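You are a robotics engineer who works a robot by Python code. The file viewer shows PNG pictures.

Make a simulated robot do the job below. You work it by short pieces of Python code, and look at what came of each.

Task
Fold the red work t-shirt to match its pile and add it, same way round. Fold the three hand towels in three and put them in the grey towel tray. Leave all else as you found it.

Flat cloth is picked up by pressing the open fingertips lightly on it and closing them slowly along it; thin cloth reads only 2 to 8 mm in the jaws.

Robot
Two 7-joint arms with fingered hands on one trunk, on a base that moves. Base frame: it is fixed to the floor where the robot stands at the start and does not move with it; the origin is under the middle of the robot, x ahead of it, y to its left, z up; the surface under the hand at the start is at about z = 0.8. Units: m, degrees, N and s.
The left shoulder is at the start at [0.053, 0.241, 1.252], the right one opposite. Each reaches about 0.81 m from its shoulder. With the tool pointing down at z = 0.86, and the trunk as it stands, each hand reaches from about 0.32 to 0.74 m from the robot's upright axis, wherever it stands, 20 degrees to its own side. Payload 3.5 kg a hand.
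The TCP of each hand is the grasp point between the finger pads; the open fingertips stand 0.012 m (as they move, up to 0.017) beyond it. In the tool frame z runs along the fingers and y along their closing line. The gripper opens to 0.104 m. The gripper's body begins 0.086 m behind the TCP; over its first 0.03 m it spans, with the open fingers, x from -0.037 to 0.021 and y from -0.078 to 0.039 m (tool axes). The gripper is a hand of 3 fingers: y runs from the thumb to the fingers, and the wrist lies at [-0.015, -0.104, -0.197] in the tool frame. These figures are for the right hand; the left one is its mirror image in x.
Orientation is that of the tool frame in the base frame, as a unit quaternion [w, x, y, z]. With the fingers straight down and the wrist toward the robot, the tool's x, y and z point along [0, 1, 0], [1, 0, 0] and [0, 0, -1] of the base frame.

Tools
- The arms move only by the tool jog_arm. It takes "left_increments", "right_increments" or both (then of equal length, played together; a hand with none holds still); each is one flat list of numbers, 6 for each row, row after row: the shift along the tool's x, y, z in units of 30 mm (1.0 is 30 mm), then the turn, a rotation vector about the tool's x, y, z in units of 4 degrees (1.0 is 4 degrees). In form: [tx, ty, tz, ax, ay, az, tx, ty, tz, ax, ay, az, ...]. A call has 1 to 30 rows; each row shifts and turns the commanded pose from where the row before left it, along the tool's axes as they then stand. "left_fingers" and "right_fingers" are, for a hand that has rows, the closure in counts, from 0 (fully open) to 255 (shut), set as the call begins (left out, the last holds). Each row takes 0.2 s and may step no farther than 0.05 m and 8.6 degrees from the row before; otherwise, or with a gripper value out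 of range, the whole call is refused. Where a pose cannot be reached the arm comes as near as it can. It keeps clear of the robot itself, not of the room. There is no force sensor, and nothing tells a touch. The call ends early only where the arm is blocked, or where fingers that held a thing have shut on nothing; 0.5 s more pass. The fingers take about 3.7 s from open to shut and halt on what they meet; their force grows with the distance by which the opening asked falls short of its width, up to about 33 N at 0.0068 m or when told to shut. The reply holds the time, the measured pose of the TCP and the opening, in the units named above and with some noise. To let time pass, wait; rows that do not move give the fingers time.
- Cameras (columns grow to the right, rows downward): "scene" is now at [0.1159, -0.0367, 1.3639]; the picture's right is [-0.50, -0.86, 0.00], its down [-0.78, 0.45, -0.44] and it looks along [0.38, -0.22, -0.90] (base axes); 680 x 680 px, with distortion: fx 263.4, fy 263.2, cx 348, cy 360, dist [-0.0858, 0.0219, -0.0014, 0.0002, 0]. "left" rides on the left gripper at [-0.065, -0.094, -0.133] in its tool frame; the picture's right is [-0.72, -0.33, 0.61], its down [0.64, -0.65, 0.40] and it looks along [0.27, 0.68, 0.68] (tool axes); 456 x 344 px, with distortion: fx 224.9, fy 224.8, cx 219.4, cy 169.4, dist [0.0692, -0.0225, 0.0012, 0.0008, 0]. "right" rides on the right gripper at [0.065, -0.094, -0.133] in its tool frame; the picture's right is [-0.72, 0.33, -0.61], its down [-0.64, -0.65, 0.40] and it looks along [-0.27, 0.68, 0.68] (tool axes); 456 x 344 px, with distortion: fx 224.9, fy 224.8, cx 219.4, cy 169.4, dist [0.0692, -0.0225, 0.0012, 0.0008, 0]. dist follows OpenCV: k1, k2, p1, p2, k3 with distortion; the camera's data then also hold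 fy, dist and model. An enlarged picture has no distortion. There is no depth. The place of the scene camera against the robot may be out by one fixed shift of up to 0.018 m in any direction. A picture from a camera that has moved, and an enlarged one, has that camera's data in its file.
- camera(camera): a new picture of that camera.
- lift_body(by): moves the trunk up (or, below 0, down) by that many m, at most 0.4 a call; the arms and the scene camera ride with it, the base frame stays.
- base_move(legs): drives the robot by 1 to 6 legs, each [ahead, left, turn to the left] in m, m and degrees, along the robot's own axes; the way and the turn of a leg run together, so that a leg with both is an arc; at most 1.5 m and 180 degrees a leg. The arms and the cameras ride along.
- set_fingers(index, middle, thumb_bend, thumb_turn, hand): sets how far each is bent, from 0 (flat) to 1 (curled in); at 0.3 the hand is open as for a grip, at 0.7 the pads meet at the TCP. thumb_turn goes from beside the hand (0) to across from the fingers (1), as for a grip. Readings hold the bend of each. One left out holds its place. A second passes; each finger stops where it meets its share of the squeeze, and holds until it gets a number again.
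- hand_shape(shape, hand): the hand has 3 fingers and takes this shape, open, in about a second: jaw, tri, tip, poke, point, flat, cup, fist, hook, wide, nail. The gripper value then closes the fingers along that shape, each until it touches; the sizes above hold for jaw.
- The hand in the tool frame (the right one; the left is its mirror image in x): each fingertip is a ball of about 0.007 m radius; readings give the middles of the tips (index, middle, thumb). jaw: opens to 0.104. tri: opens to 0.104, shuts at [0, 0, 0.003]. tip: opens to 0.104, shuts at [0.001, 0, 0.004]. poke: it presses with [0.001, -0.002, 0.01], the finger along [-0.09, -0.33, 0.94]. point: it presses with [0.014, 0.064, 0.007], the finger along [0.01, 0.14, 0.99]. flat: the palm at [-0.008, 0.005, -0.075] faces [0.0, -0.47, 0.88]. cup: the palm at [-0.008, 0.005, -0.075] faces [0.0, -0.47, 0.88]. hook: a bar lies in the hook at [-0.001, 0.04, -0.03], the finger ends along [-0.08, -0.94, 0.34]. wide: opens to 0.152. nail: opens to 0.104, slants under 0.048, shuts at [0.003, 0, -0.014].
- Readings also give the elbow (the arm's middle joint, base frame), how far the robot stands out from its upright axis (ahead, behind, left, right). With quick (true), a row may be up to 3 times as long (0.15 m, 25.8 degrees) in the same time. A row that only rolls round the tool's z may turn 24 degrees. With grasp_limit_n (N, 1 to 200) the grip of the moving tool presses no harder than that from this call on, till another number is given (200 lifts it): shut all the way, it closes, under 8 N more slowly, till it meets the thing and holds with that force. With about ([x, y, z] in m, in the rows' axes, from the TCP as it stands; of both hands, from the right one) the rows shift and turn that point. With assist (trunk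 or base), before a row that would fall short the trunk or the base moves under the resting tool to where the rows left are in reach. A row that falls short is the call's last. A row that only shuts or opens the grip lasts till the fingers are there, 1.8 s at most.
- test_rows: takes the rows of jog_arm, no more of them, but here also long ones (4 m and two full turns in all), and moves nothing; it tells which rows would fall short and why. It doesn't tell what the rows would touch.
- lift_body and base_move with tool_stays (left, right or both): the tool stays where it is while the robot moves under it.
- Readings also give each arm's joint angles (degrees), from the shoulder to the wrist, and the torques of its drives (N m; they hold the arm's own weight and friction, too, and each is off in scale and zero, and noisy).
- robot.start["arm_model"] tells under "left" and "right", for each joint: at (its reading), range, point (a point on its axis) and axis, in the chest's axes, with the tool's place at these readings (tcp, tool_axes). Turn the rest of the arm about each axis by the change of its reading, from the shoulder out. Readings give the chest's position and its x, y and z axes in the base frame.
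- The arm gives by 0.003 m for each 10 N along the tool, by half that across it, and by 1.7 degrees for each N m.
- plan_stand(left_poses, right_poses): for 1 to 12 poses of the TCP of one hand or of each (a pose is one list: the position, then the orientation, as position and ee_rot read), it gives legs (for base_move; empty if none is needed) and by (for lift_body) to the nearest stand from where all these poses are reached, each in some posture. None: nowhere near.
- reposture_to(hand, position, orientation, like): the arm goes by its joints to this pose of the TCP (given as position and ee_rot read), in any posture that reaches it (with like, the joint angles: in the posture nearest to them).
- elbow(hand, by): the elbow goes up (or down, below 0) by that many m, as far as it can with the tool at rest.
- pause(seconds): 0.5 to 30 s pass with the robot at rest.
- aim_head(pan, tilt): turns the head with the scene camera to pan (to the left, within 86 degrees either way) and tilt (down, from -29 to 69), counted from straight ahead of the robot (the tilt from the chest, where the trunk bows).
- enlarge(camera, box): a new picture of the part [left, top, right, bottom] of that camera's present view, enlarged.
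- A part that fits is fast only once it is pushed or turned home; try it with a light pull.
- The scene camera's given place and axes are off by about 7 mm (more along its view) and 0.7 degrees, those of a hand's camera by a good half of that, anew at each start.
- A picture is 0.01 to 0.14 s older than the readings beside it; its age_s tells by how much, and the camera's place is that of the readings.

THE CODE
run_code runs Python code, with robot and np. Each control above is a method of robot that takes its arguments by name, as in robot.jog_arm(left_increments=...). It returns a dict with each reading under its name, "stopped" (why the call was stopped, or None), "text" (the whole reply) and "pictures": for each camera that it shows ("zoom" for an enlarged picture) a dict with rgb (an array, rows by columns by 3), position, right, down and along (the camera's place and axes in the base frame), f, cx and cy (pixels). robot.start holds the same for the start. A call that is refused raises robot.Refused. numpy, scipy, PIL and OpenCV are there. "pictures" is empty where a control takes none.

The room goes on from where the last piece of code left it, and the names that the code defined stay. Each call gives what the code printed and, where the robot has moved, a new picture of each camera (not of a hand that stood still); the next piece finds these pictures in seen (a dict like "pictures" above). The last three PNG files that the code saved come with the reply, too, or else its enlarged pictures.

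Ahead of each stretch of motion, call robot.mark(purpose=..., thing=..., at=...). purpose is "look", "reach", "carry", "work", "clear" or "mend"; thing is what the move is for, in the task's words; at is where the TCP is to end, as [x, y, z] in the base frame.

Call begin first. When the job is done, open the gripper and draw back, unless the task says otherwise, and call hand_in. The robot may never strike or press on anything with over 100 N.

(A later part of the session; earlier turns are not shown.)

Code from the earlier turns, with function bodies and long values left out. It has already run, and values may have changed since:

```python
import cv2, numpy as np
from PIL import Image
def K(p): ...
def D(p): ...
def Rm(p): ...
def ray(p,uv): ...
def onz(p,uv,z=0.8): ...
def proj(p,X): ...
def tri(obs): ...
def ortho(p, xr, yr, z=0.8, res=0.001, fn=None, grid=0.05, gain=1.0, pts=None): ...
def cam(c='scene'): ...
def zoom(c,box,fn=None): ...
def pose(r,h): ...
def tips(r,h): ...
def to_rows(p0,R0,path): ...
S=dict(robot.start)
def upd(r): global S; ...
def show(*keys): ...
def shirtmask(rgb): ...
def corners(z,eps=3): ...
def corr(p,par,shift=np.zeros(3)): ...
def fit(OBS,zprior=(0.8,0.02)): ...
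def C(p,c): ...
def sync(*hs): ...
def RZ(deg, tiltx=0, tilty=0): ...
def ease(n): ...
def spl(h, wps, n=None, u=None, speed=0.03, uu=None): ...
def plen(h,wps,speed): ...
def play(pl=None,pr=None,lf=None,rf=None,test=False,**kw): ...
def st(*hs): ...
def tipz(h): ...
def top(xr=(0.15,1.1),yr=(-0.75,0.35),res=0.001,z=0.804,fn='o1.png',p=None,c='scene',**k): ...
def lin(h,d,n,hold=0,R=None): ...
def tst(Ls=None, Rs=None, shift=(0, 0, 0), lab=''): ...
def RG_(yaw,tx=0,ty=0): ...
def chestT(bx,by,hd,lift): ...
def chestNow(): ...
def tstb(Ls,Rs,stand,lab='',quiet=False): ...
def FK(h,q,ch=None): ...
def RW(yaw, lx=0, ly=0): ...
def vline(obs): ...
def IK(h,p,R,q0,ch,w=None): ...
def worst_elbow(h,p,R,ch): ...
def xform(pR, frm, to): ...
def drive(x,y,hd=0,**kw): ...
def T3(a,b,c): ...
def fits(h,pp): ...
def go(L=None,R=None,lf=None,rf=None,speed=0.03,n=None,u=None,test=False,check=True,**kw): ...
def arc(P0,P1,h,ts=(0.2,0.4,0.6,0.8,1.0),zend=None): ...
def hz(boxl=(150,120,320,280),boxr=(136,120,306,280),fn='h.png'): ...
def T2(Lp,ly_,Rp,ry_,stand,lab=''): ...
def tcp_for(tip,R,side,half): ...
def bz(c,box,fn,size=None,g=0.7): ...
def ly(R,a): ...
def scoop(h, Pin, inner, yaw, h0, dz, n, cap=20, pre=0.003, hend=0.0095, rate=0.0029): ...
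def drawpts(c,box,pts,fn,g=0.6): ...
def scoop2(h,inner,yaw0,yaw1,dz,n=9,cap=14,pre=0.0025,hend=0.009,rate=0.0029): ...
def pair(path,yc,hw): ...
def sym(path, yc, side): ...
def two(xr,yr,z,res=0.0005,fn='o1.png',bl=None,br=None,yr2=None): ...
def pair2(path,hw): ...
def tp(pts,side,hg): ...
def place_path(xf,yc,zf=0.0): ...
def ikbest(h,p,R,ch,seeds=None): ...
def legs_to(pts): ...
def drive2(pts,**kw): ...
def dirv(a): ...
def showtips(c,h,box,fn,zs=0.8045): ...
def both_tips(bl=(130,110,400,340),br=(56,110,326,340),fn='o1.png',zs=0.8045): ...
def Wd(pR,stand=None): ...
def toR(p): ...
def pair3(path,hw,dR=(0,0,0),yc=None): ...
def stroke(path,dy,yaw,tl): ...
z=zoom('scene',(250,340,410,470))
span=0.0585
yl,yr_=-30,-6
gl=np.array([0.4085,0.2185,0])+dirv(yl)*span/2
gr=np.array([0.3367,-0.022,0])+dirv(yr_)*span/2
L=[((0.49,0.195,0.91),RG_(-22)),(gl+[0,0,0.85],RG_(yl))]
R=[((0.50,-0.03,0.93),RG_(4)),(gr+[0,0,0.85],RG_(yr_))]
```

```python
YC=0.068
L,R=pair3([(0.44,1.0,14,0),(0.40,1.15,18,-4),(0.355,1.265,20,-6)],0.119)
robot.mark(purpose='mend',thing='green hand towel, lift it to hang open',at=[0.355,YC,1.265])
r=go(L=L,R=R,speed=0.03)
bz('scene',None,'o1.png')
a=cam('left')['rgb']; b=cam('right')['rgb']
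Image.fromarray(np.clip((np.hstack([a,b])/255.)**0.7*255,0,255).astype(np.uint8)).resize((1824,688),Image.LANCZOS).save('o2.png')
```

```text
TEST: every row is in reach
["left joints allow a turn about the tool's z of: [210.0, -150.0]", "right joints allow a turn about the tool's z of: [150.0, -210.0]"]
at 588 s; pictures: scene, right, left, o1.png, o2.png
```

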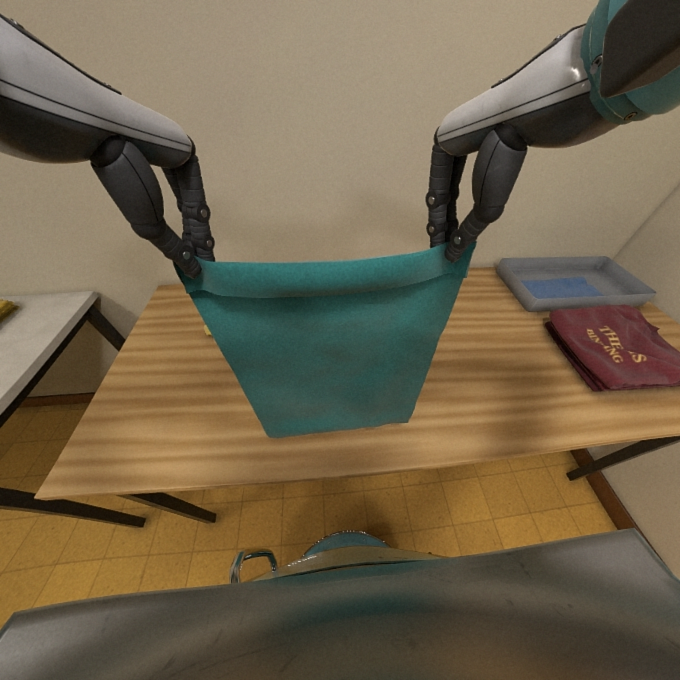

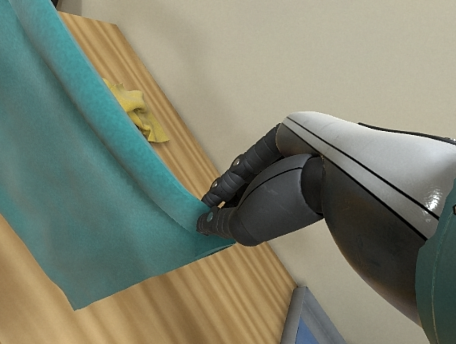

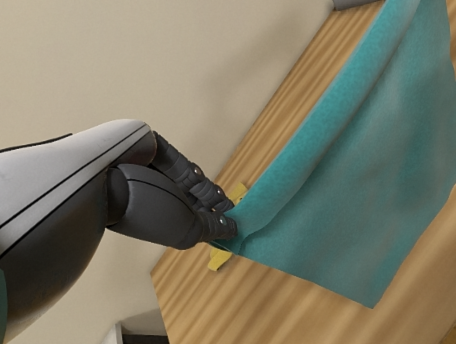

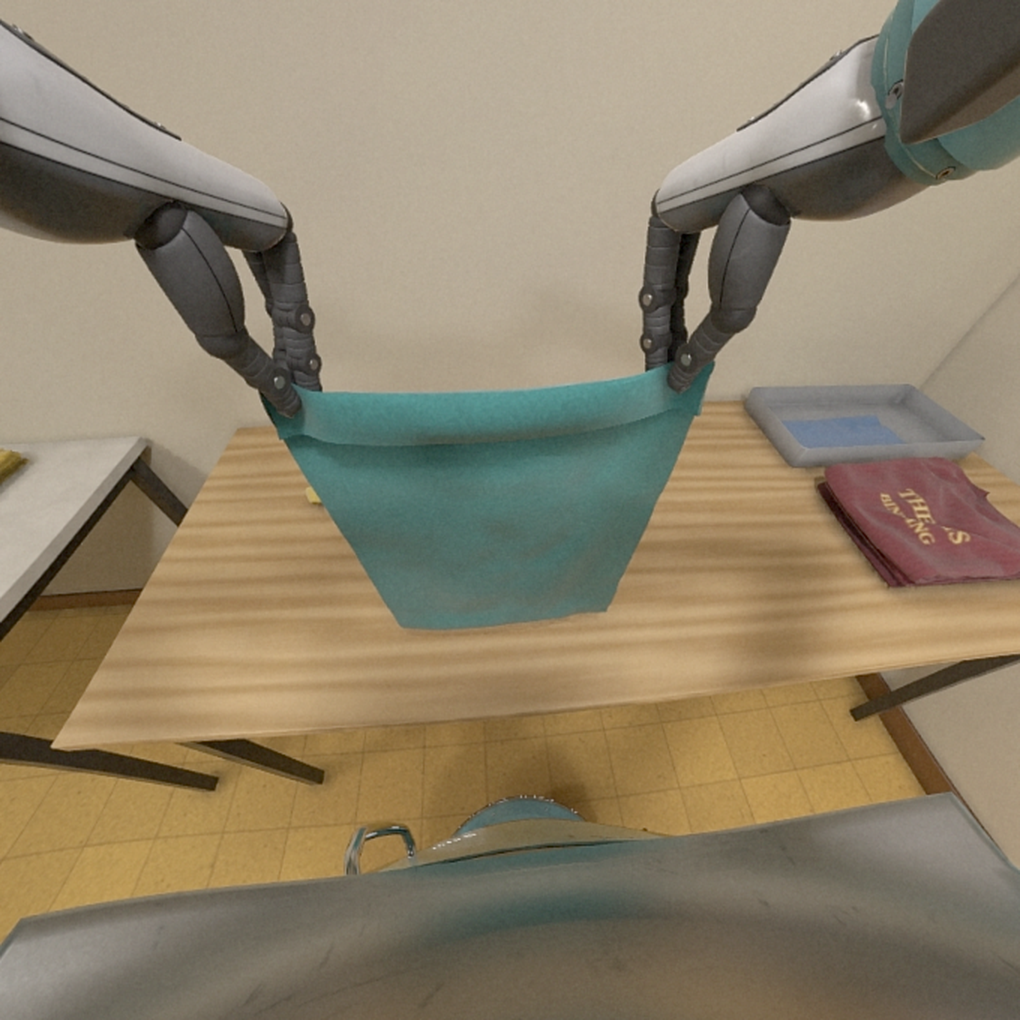

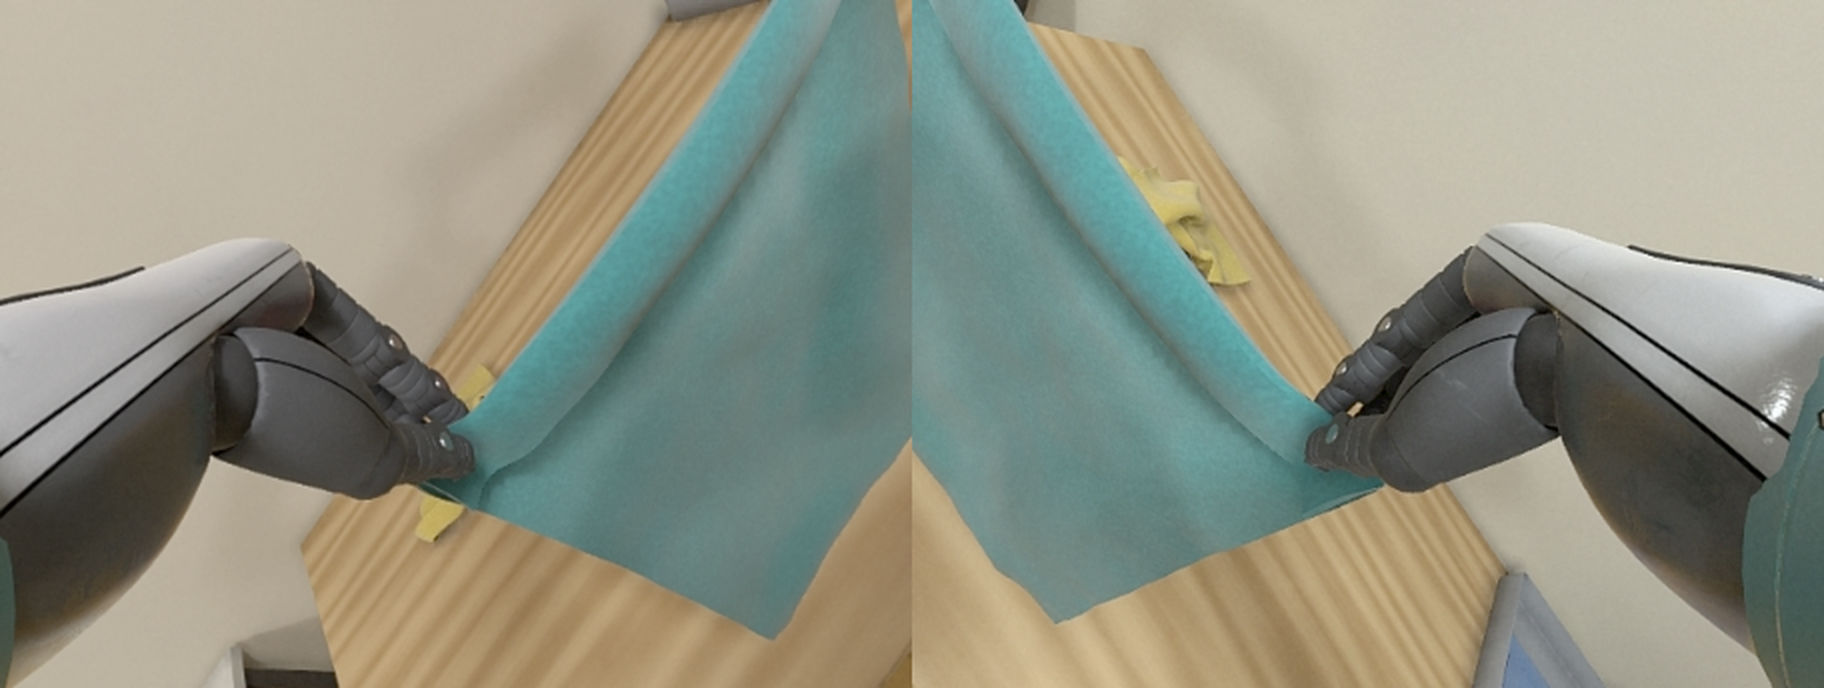

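```python
ps=C(cam('scene'),'scene'); pl_=C(cam('left'),'left'); pr_=C(cam('right'),'right')
A=tri([(ps,(268,436)),(pl_,(372,309))]); B=tri([(ps,(408,422)),(pr_,(74,310))]); print(A,B, np.linalg.norm(A[0]-B[0]))
bz('scene',(250,370,430,470),'o1.png',size=(1440,800))
a=zoom('left',(330,200,456,344))['rgb']; b=zoom('right',(0,200,126,344))['rgb']
Image.fromarray(np.hstack([a,b])).resize((1260,720),Image.LANCZOS).save('o2.png')
```

```text
(array([0.3492, 0.2116, 0.876 ]), [np.float64(0.0002563701315922588), np.float64(0.00025637013159226395)]) (array([ 0.3548, -0.0796,  0.8734]), [np.float64(0.0013344344206581665), np.float64(0.0013344344206582853)]) 0.2913297782423338
at 591 s; pictures: o1.png, o2.png
```

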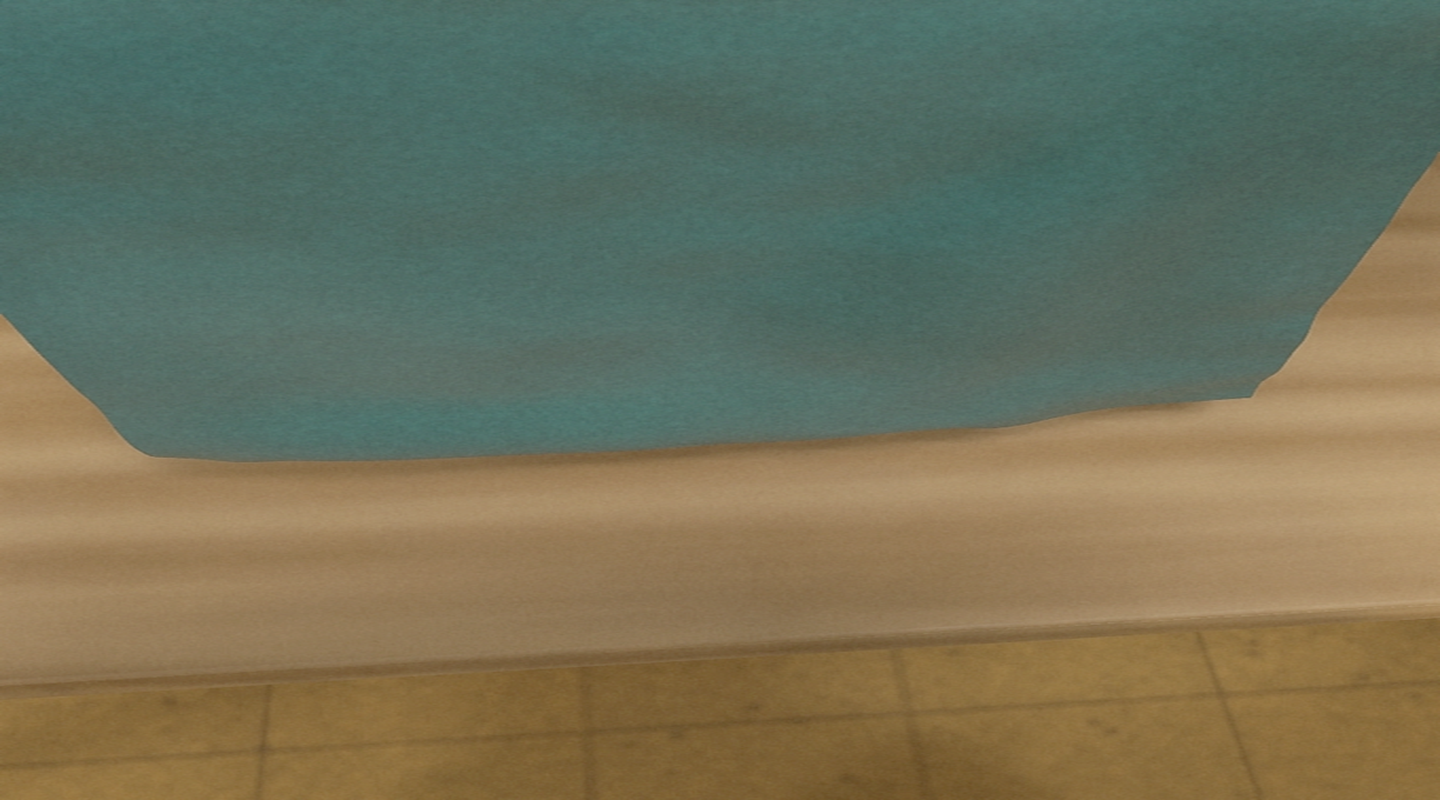

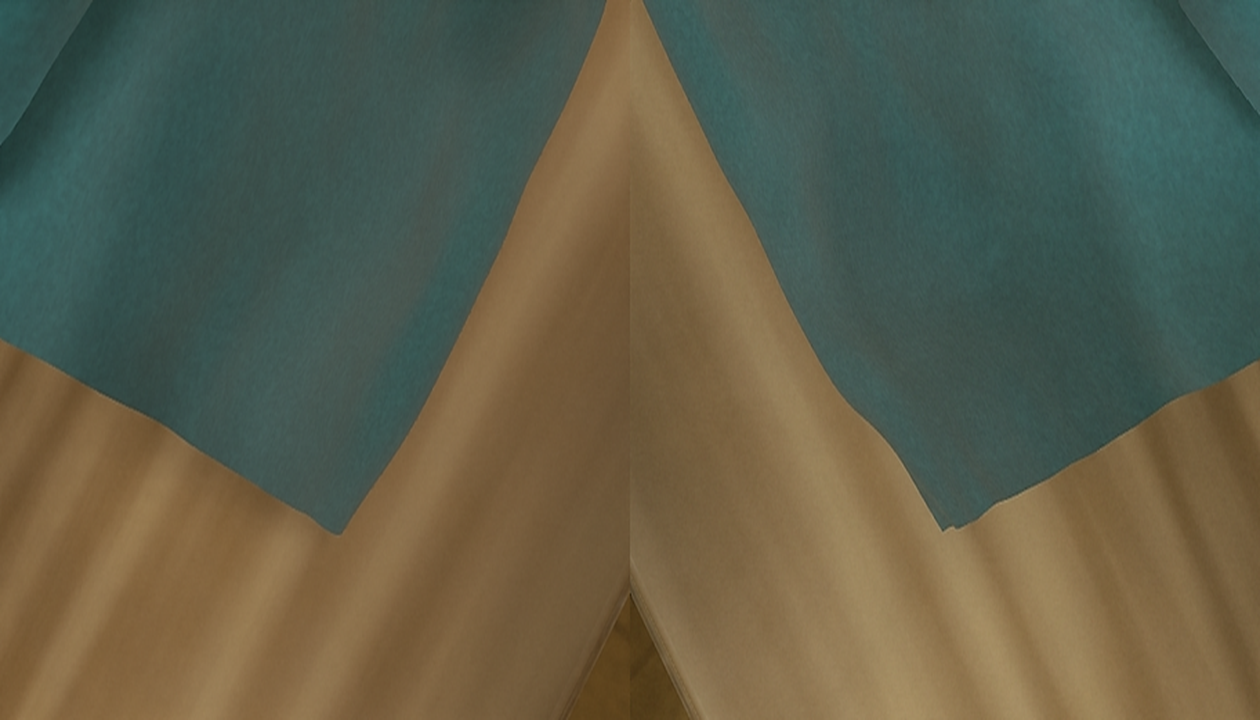

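```python
L,R=pair3([(0.315,1.235,22,4),(0.305,1.19,22,6),(0.345,1.175,20,2),(0.40,1.165,18,-2),(0.47,1.115,16,0)],0.119)
ok=go(L=L,R=R,test=True)
if ok:
    robot.mark(purpose='work',thing='green hand towel, lay it out flat',at=[0.47,YC,1.115])
    r=go(L=L,R=R,speed=0.018,check=False)
    z=zoom('scene',(230,300,470,500)); top((0.25,0.6),(-0.15,0.3),0.0005,0.8045,'o1.png',z,'scene')
    bz('scene',(260,410,420,470),'o2.png',size=(1600,600))
```

```text
TEST: every row is in reach
["left joints allow a turn about the tool's z of: [200.0, -150.0]", "right joints allow a turn about the tool's z of: [150.0, -200.0]"]
at 596 s; pictures: scene, right, left, o1.png, o2.png
```

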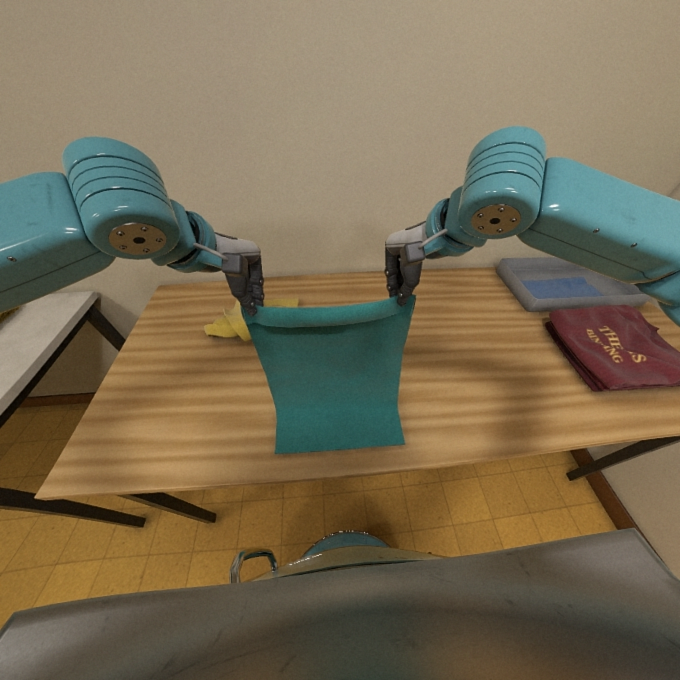

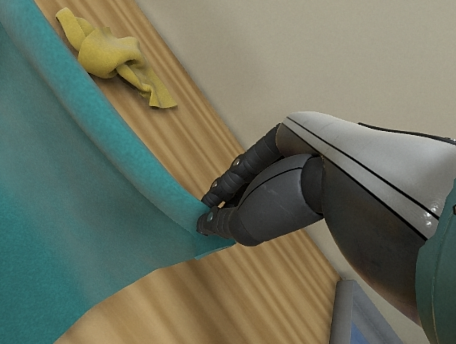

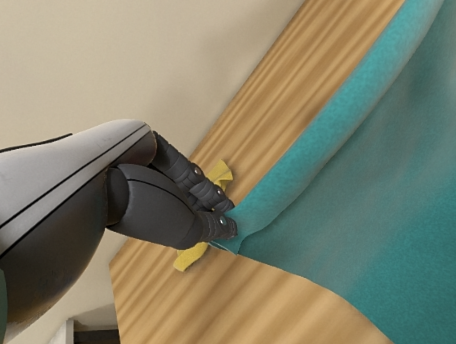

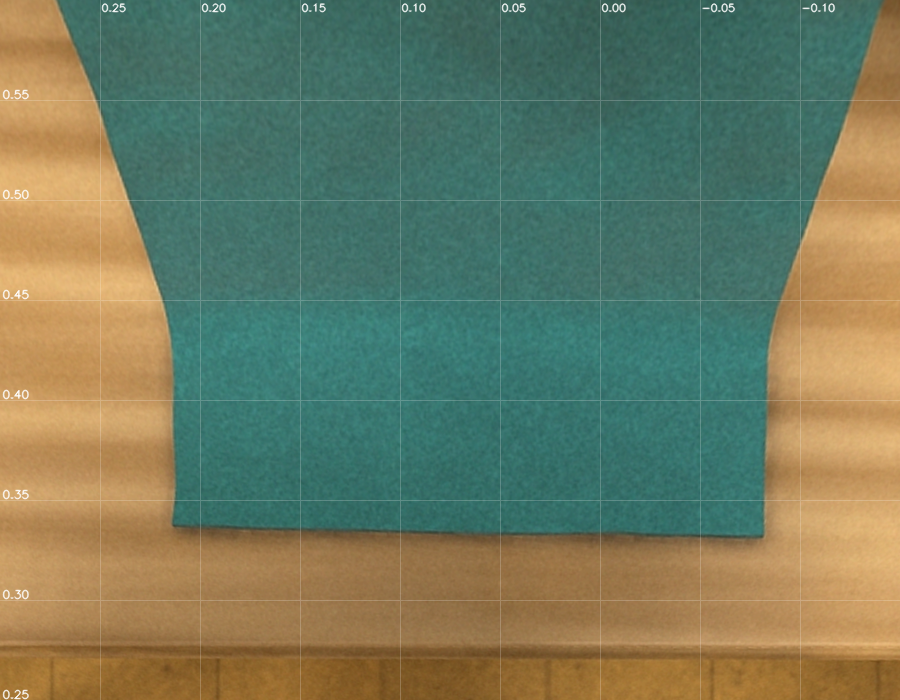

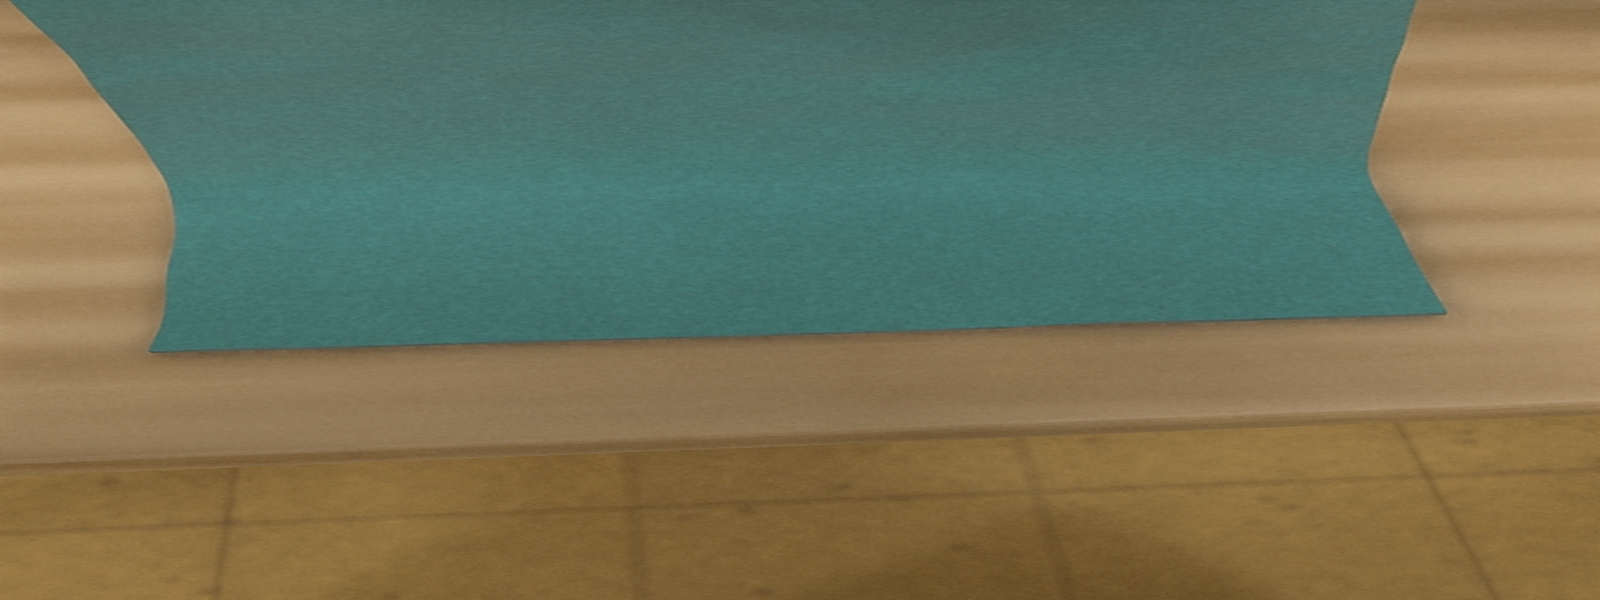

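```python
L,R=pair3([(0.555,1.03,14,-3),(0.643,0.943,12,-8)],0.119)
robot.mark(purpose='work',thing='green hand towel, lay it out flat',at=[0.643,YC,0.943])
r=go(L=L,R=R,speed=0.024)
L,R=pair3([(0.628,0.924,12,0),(0.598,0.897,11,12),(0.57,0.868,10,22),(0.552,0.853,10,25),(0.549,0.840,10,22),(0.557,0.826,10,10)],0.119)
robot.mark(purpose='work',thing='green hand towel, first fold',at=[0.558,YC,0.818])
r=go(L=L,R=R,speed=0.018)
z=zoom('scene',(250,290,430,470)); top((0.28,0.75),(-0.15,0.3),0.0005,0.8095,'o1.png',z,'scene')
bz('scene',(265,320,405,410),'o2.png',size=(1400,900))
hz((150,110,360,320),(96,110,306,320),'o3.png')
```

```text
TEST: every row is in reach
["left joints allow a turn about the tool's z of: [30.0, -80.0]", "right joints allow a turn about the tool's z of: [80.0, -30.0]"]
TEST: every row is in reach
["left joints allow a turn about the tool's z of: [60.0, -70.0]", "right joints allow a turn about the tool's z of: [70.0, -60.0]"]
at 603 s; pictures: scene, right, left, o1.png, o2.png, o3.png
```

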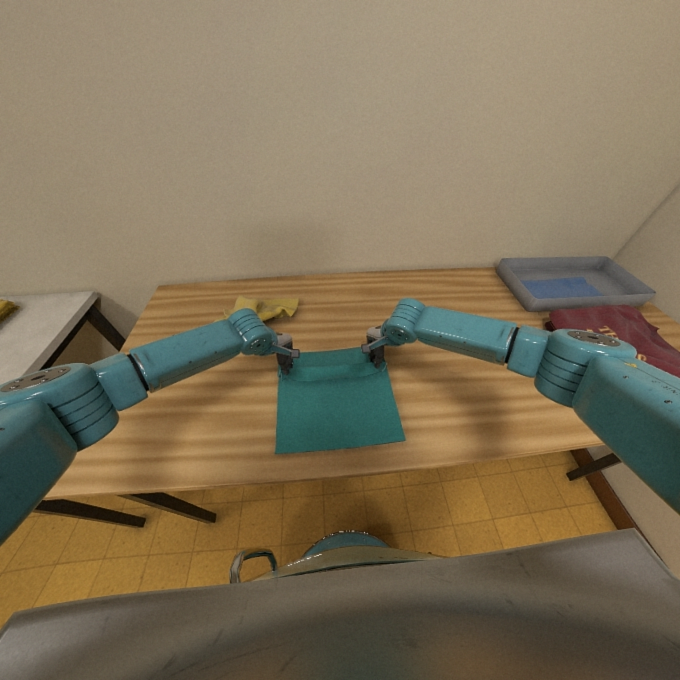

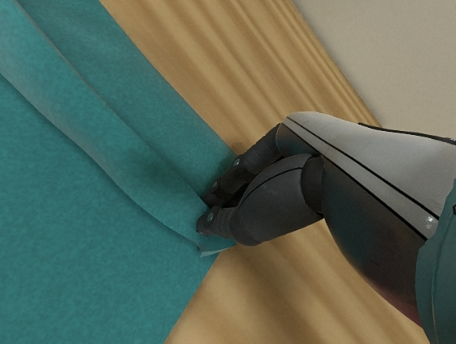

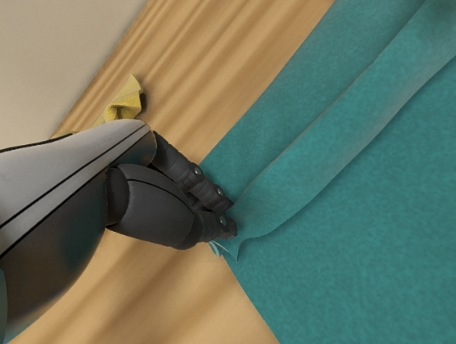

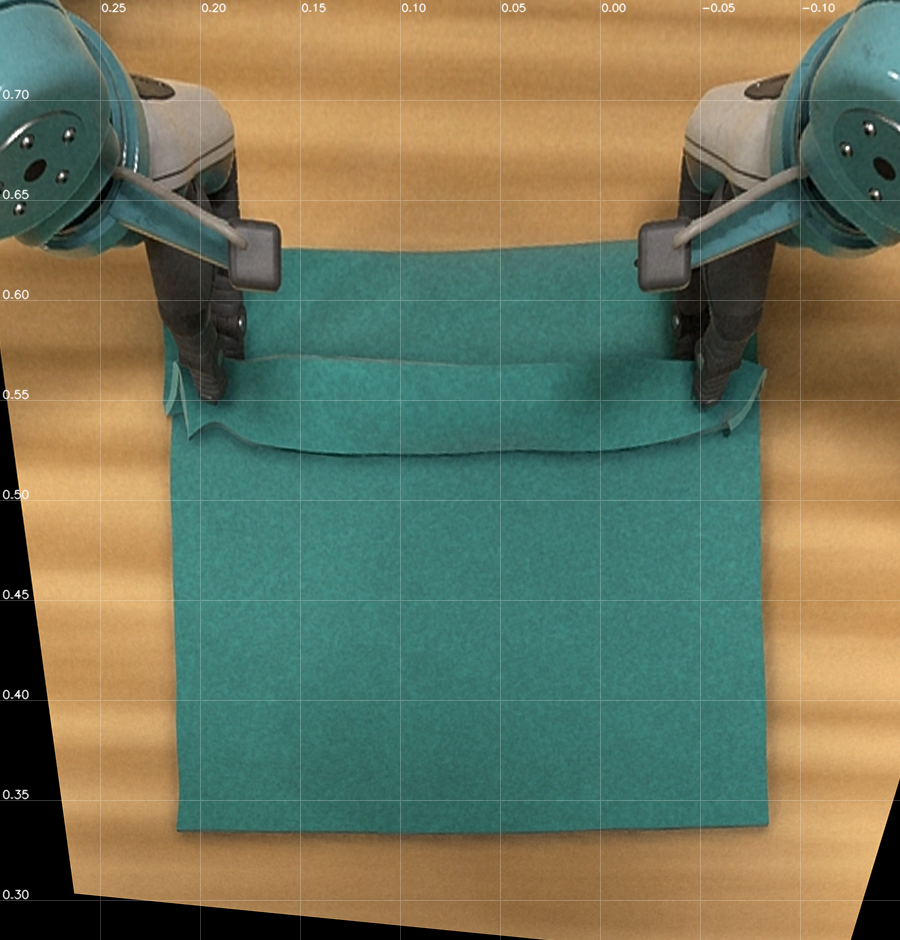

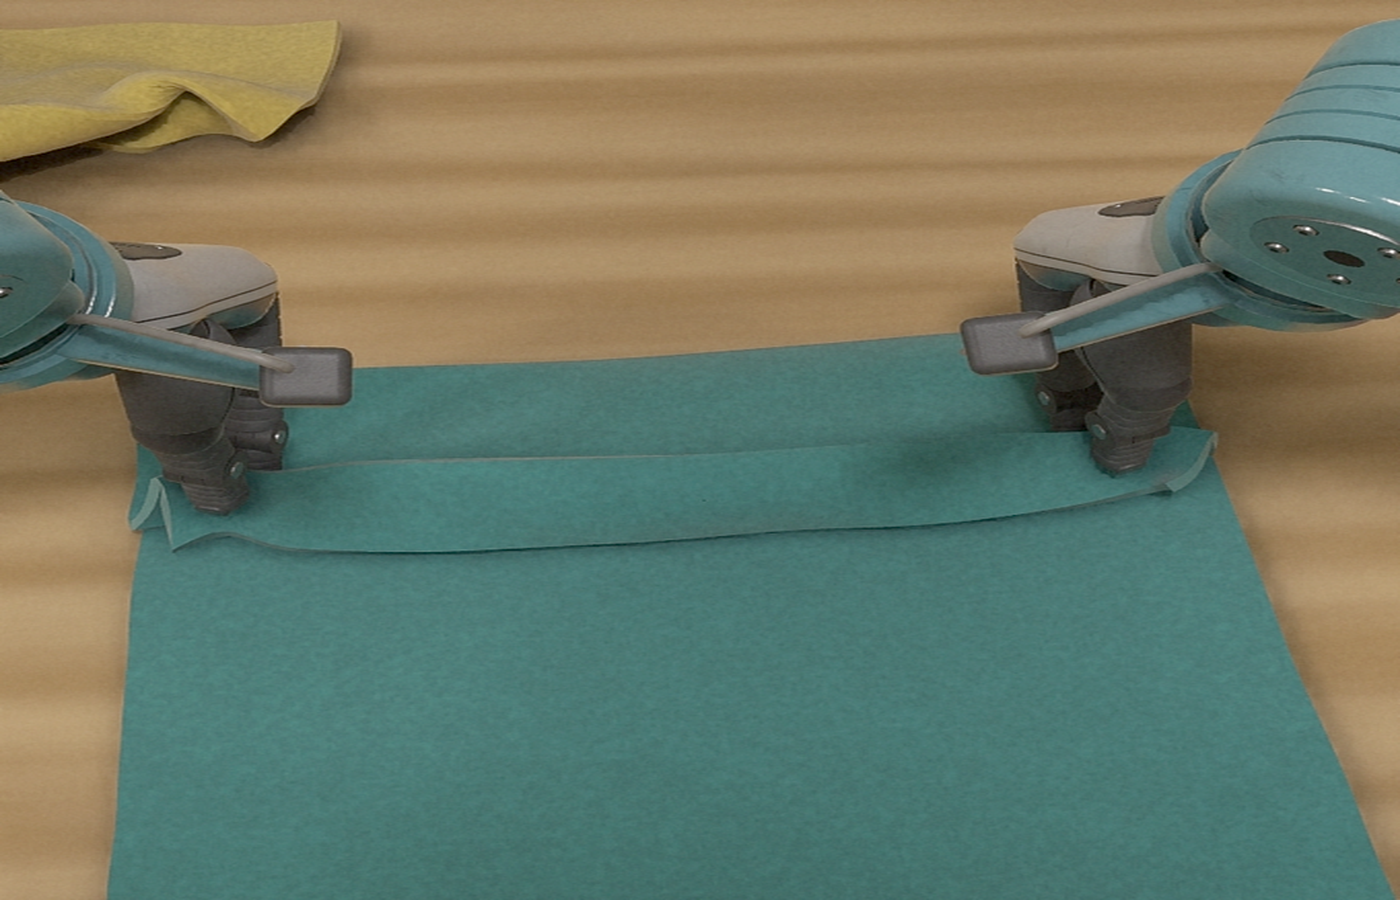

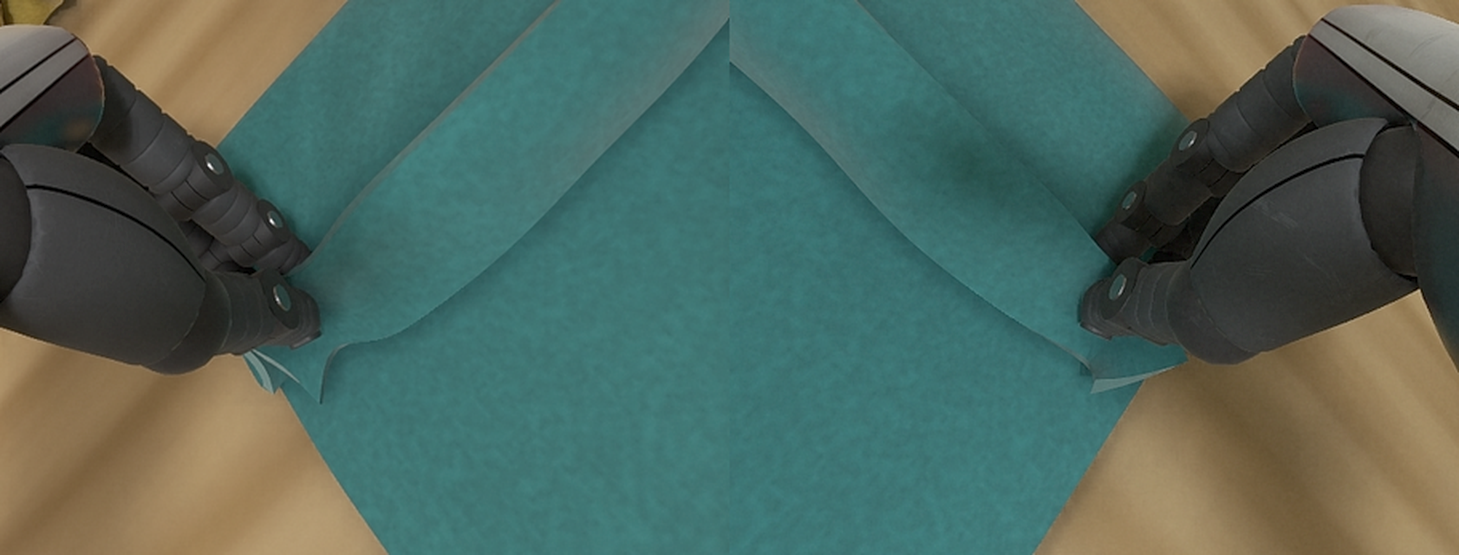

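```python
L,R=pair3([(0.566,0.822,8,3),(0.567,0.8185,8,0)],0.119)
r=go(L=L,R=R,n=4)
st()
r=play(lin('left',dirv(-8)*-0.02,10,1),lin('right',dirv(8)*-0.02,10,1),112,112)
st()
z=zoom('scene',(250,290,430,470)); top((0.28,0.75),(-0.15,0.3),0.0005,0.8095,'o1.png',z,'scene')
bz('scene',(265,320,405,410),'o2.png',size=(1400,900))
hz((150,110,360,320),(96,110,306,320),'o3.png')
```

```text
TEST: every row is in reach
["left joints allow a turn about the tool's z of: [30.0, -80.0]", "right joints allow a turn about the tool's z of: [80.0, -30.0]"]
left pos [0.5677 0.1874 0.8219] err mm [0.7 0.4 3.4] rot err [-0.1 -0.2  0.1] w 0.0 bend [0.69, 0.71, 0.7, 1.0]
   tips [[0.5703, 0.1812, 0.8172], [0.5722, 0.1982, 0.8176], [0.5576, 0.1891, 0.8172]]
   q [64.3, 25.5, -87.1, 75.3, 29.8, -49.4, 62.7] tau [7.32, -0.78, 3.37, 1.31, 0.09, 0.09, 0.14]
right pos [ 0.5665 -0.0503  0.8206] err mm [-0.5  0.7  2.1] rot err [-0.1  0.1 -0.1] w 0.0 bend [0.7, 0.7, 0.69, 1.0]
   tips [[0.5698, -0.0439, 0.8173], [0.5714, -0.0616, 0.814], [0.5542, -0.0515, 0.8164]]
   q [63.8, 25.2, -86.4, 75.1, 29.4, -49.7, 62.1] tau [9.71, 0.67, 5.41, 1.5, -0.32, 0.2, -0.1]
["left joints allow a turn about the tool's z of: [30.0, -90.0]", "right joints allow a turn about the tool's z of: [90.0, -30.0]"]
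left pos [0.5489 0.191  0.8192] err mm [1.7 1.2 0.7] rot err [-0.1 -0.2  0.1] w 0.0578 bend [0.48, 0.48, 0.48, 1.0]
   tips [[0.5842, 0.1797, 0.816], [0.5858, 0.1965, 0.8162], [0.5129, 0.196, 0.8155]]
   q [62.6, 28.3, -86.8, 81.2, 26.8, -51.6, 65.4] tau [9.37, -0.1, 4.52, 1.98, -0.08, 0.1, 0.11]
right pos [ 0.5474 -0.0536  0.8199] err mm [0.2 0.2 1.4] rot err [-0.1  0.  -0. ] w 0.0241 bend [0.66, 0.59, 0.6, 1.0]
   tips [[0.5608, -0.0456, 0.8175], [0.5699, -0.0612, 0.8167], [0.5285, -0.0553, 0.8157]]
   q [62.2, 28.1, -86.1, 81.4, 26.6, -52.3, 64.8] tau [9.75, 0.83, 5.39, 2.21, -0.16, 0.19, -0.08]
at 606 s; pictures: scene, right, left, o1.png, o2.png, o3.png
```

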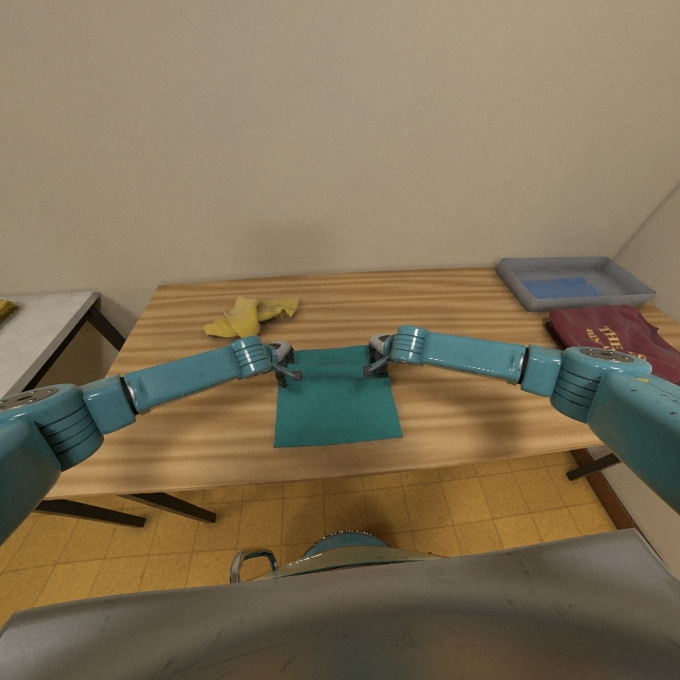

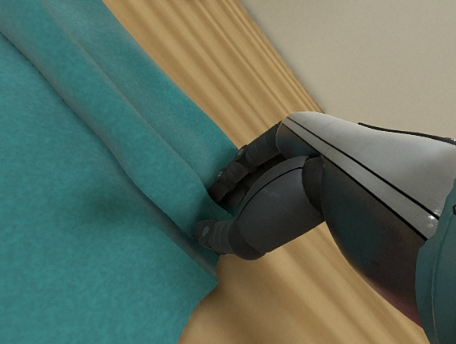

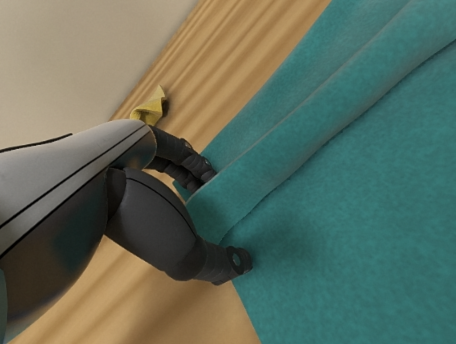

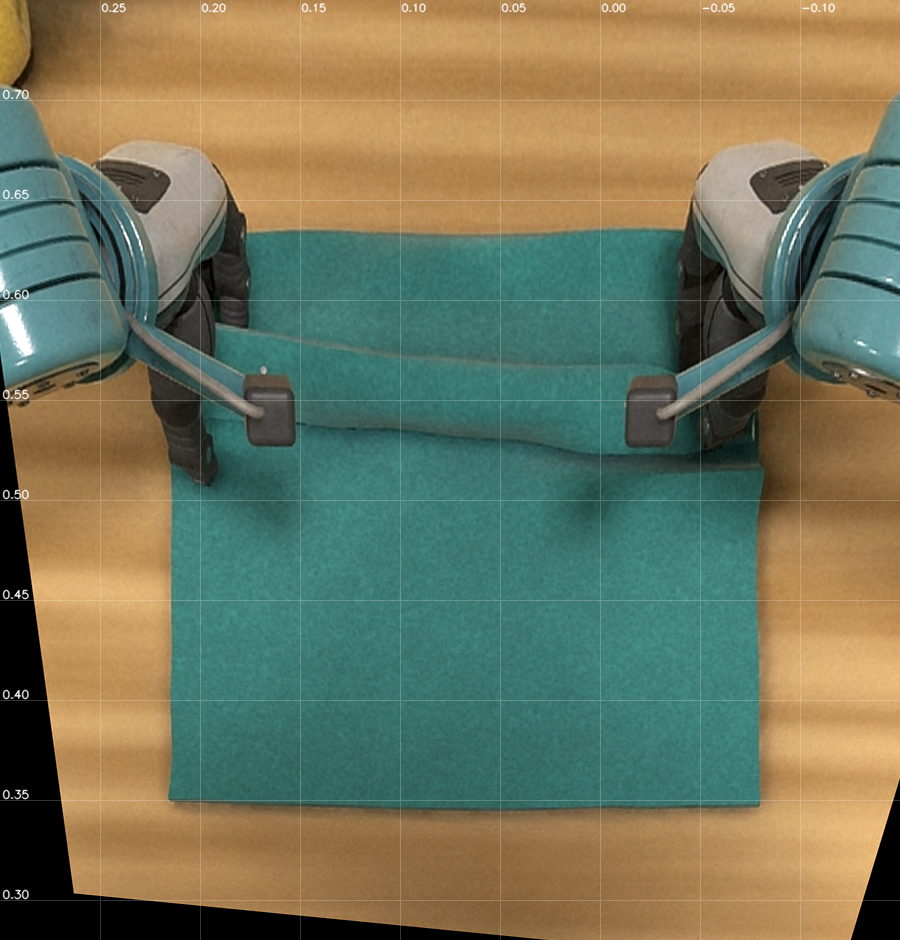

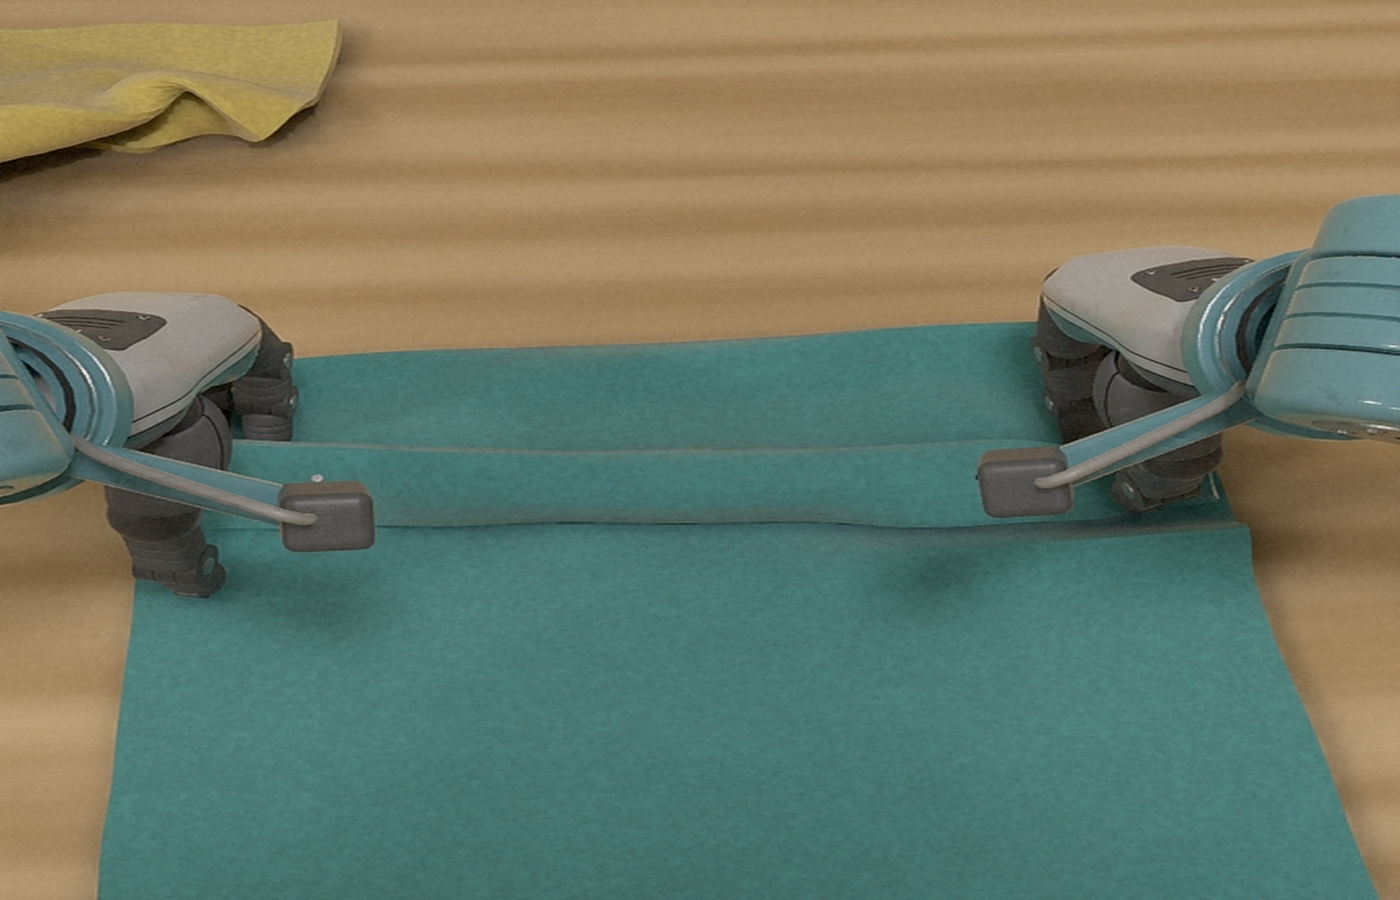

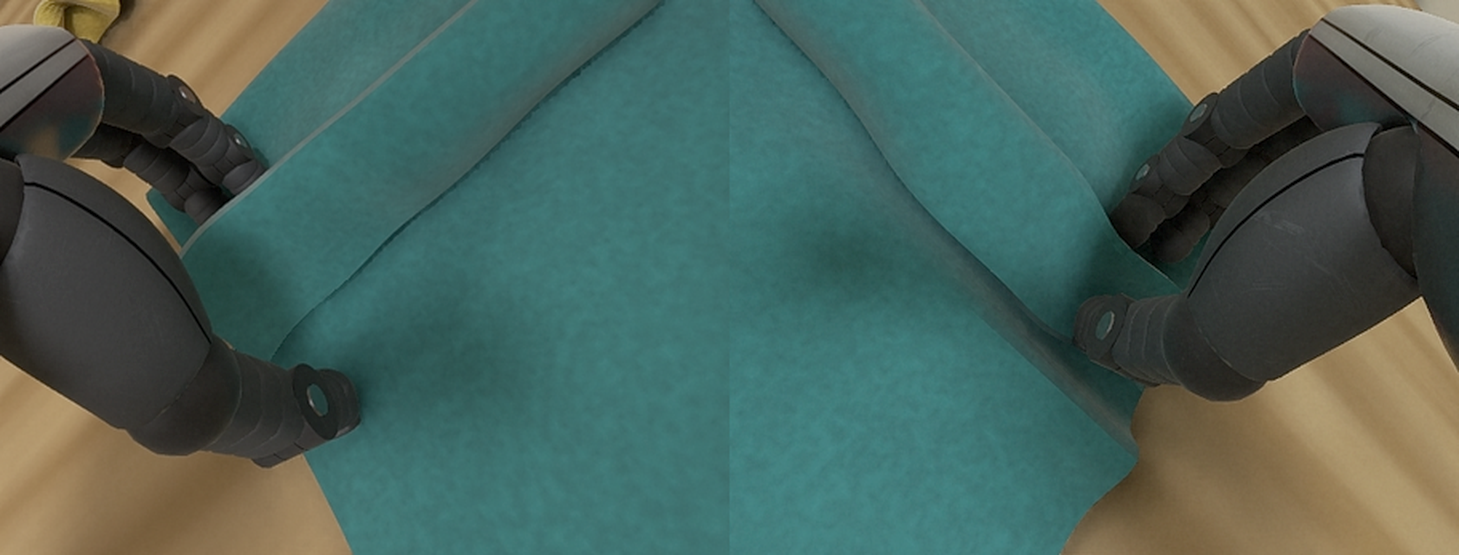

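```python
robot.mark(purpose='clear',thing='green hand towel, first fold',at=[0.605,YC,0.875])
L,R=pair3([(0.553,0.835,8,0),(0.575,0.862,10,0),(0.603,0.875,12,3)],0.113)
r=go(L=L,R=R,lf=135,rf=135,n=8)
z=zoom('scene',(250,290,430,470)); top((0.28,0.75),(-0.15,0.3),0.0005,0.8095,'o1.png',z,'scene')
two((0.48,0.70),(-0.12,0.26),0.812,res=0.0005,fn='o2.png')
st()
```

```text
TEST: every row is in reach
["left joints allow a turn about the tool's z of: [50.0, -70.0]", "right joints allow a turn about the tool's z of: [70.0, -50.0]"]
left pos [0.6035 0.1823 0.8741] err mm [ 0.5  1.3 -0.9] rot err [-0.3 -0.2 -0.1] w 0.0482 bend [0.52, 0.52, 0.51, 1.0]
   tips [[0.6334, 0.1703, 0.8695], [0.6363, 0.1873, 0.8692], [0.5712, 0.1882, 0.8725]]
   q [71.9, 22.9, -85.5, 68.6, 46.3, -49.8, 46.9] tau [10.34, -0.21, 4.94, 2.13, -0.17, 0.37, 0.16]
right pos [ 0.6032 -0.0443  0.8758] err mm [0.2 0.7 0.8] rot err [ 0.1  0.2 -0.1] w 0.0481 bend [0.51, 0.51, 0.53, 1.0]
   tips [[0.6326, -0.0319, 0.8715], [0.637, -0.0487, 0.8704], [0.5702, -0.0515, 0.8738]]
   q [72.1, 22.3, -85.1, 68.0, 46.9, -50.3, 45.8] tau [11.85, 0.1, 5.76, 2.1, -0.17, 0.41, 0.03]
at 609 s; pictures: scene, right, left, o1.png, o2.png
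```

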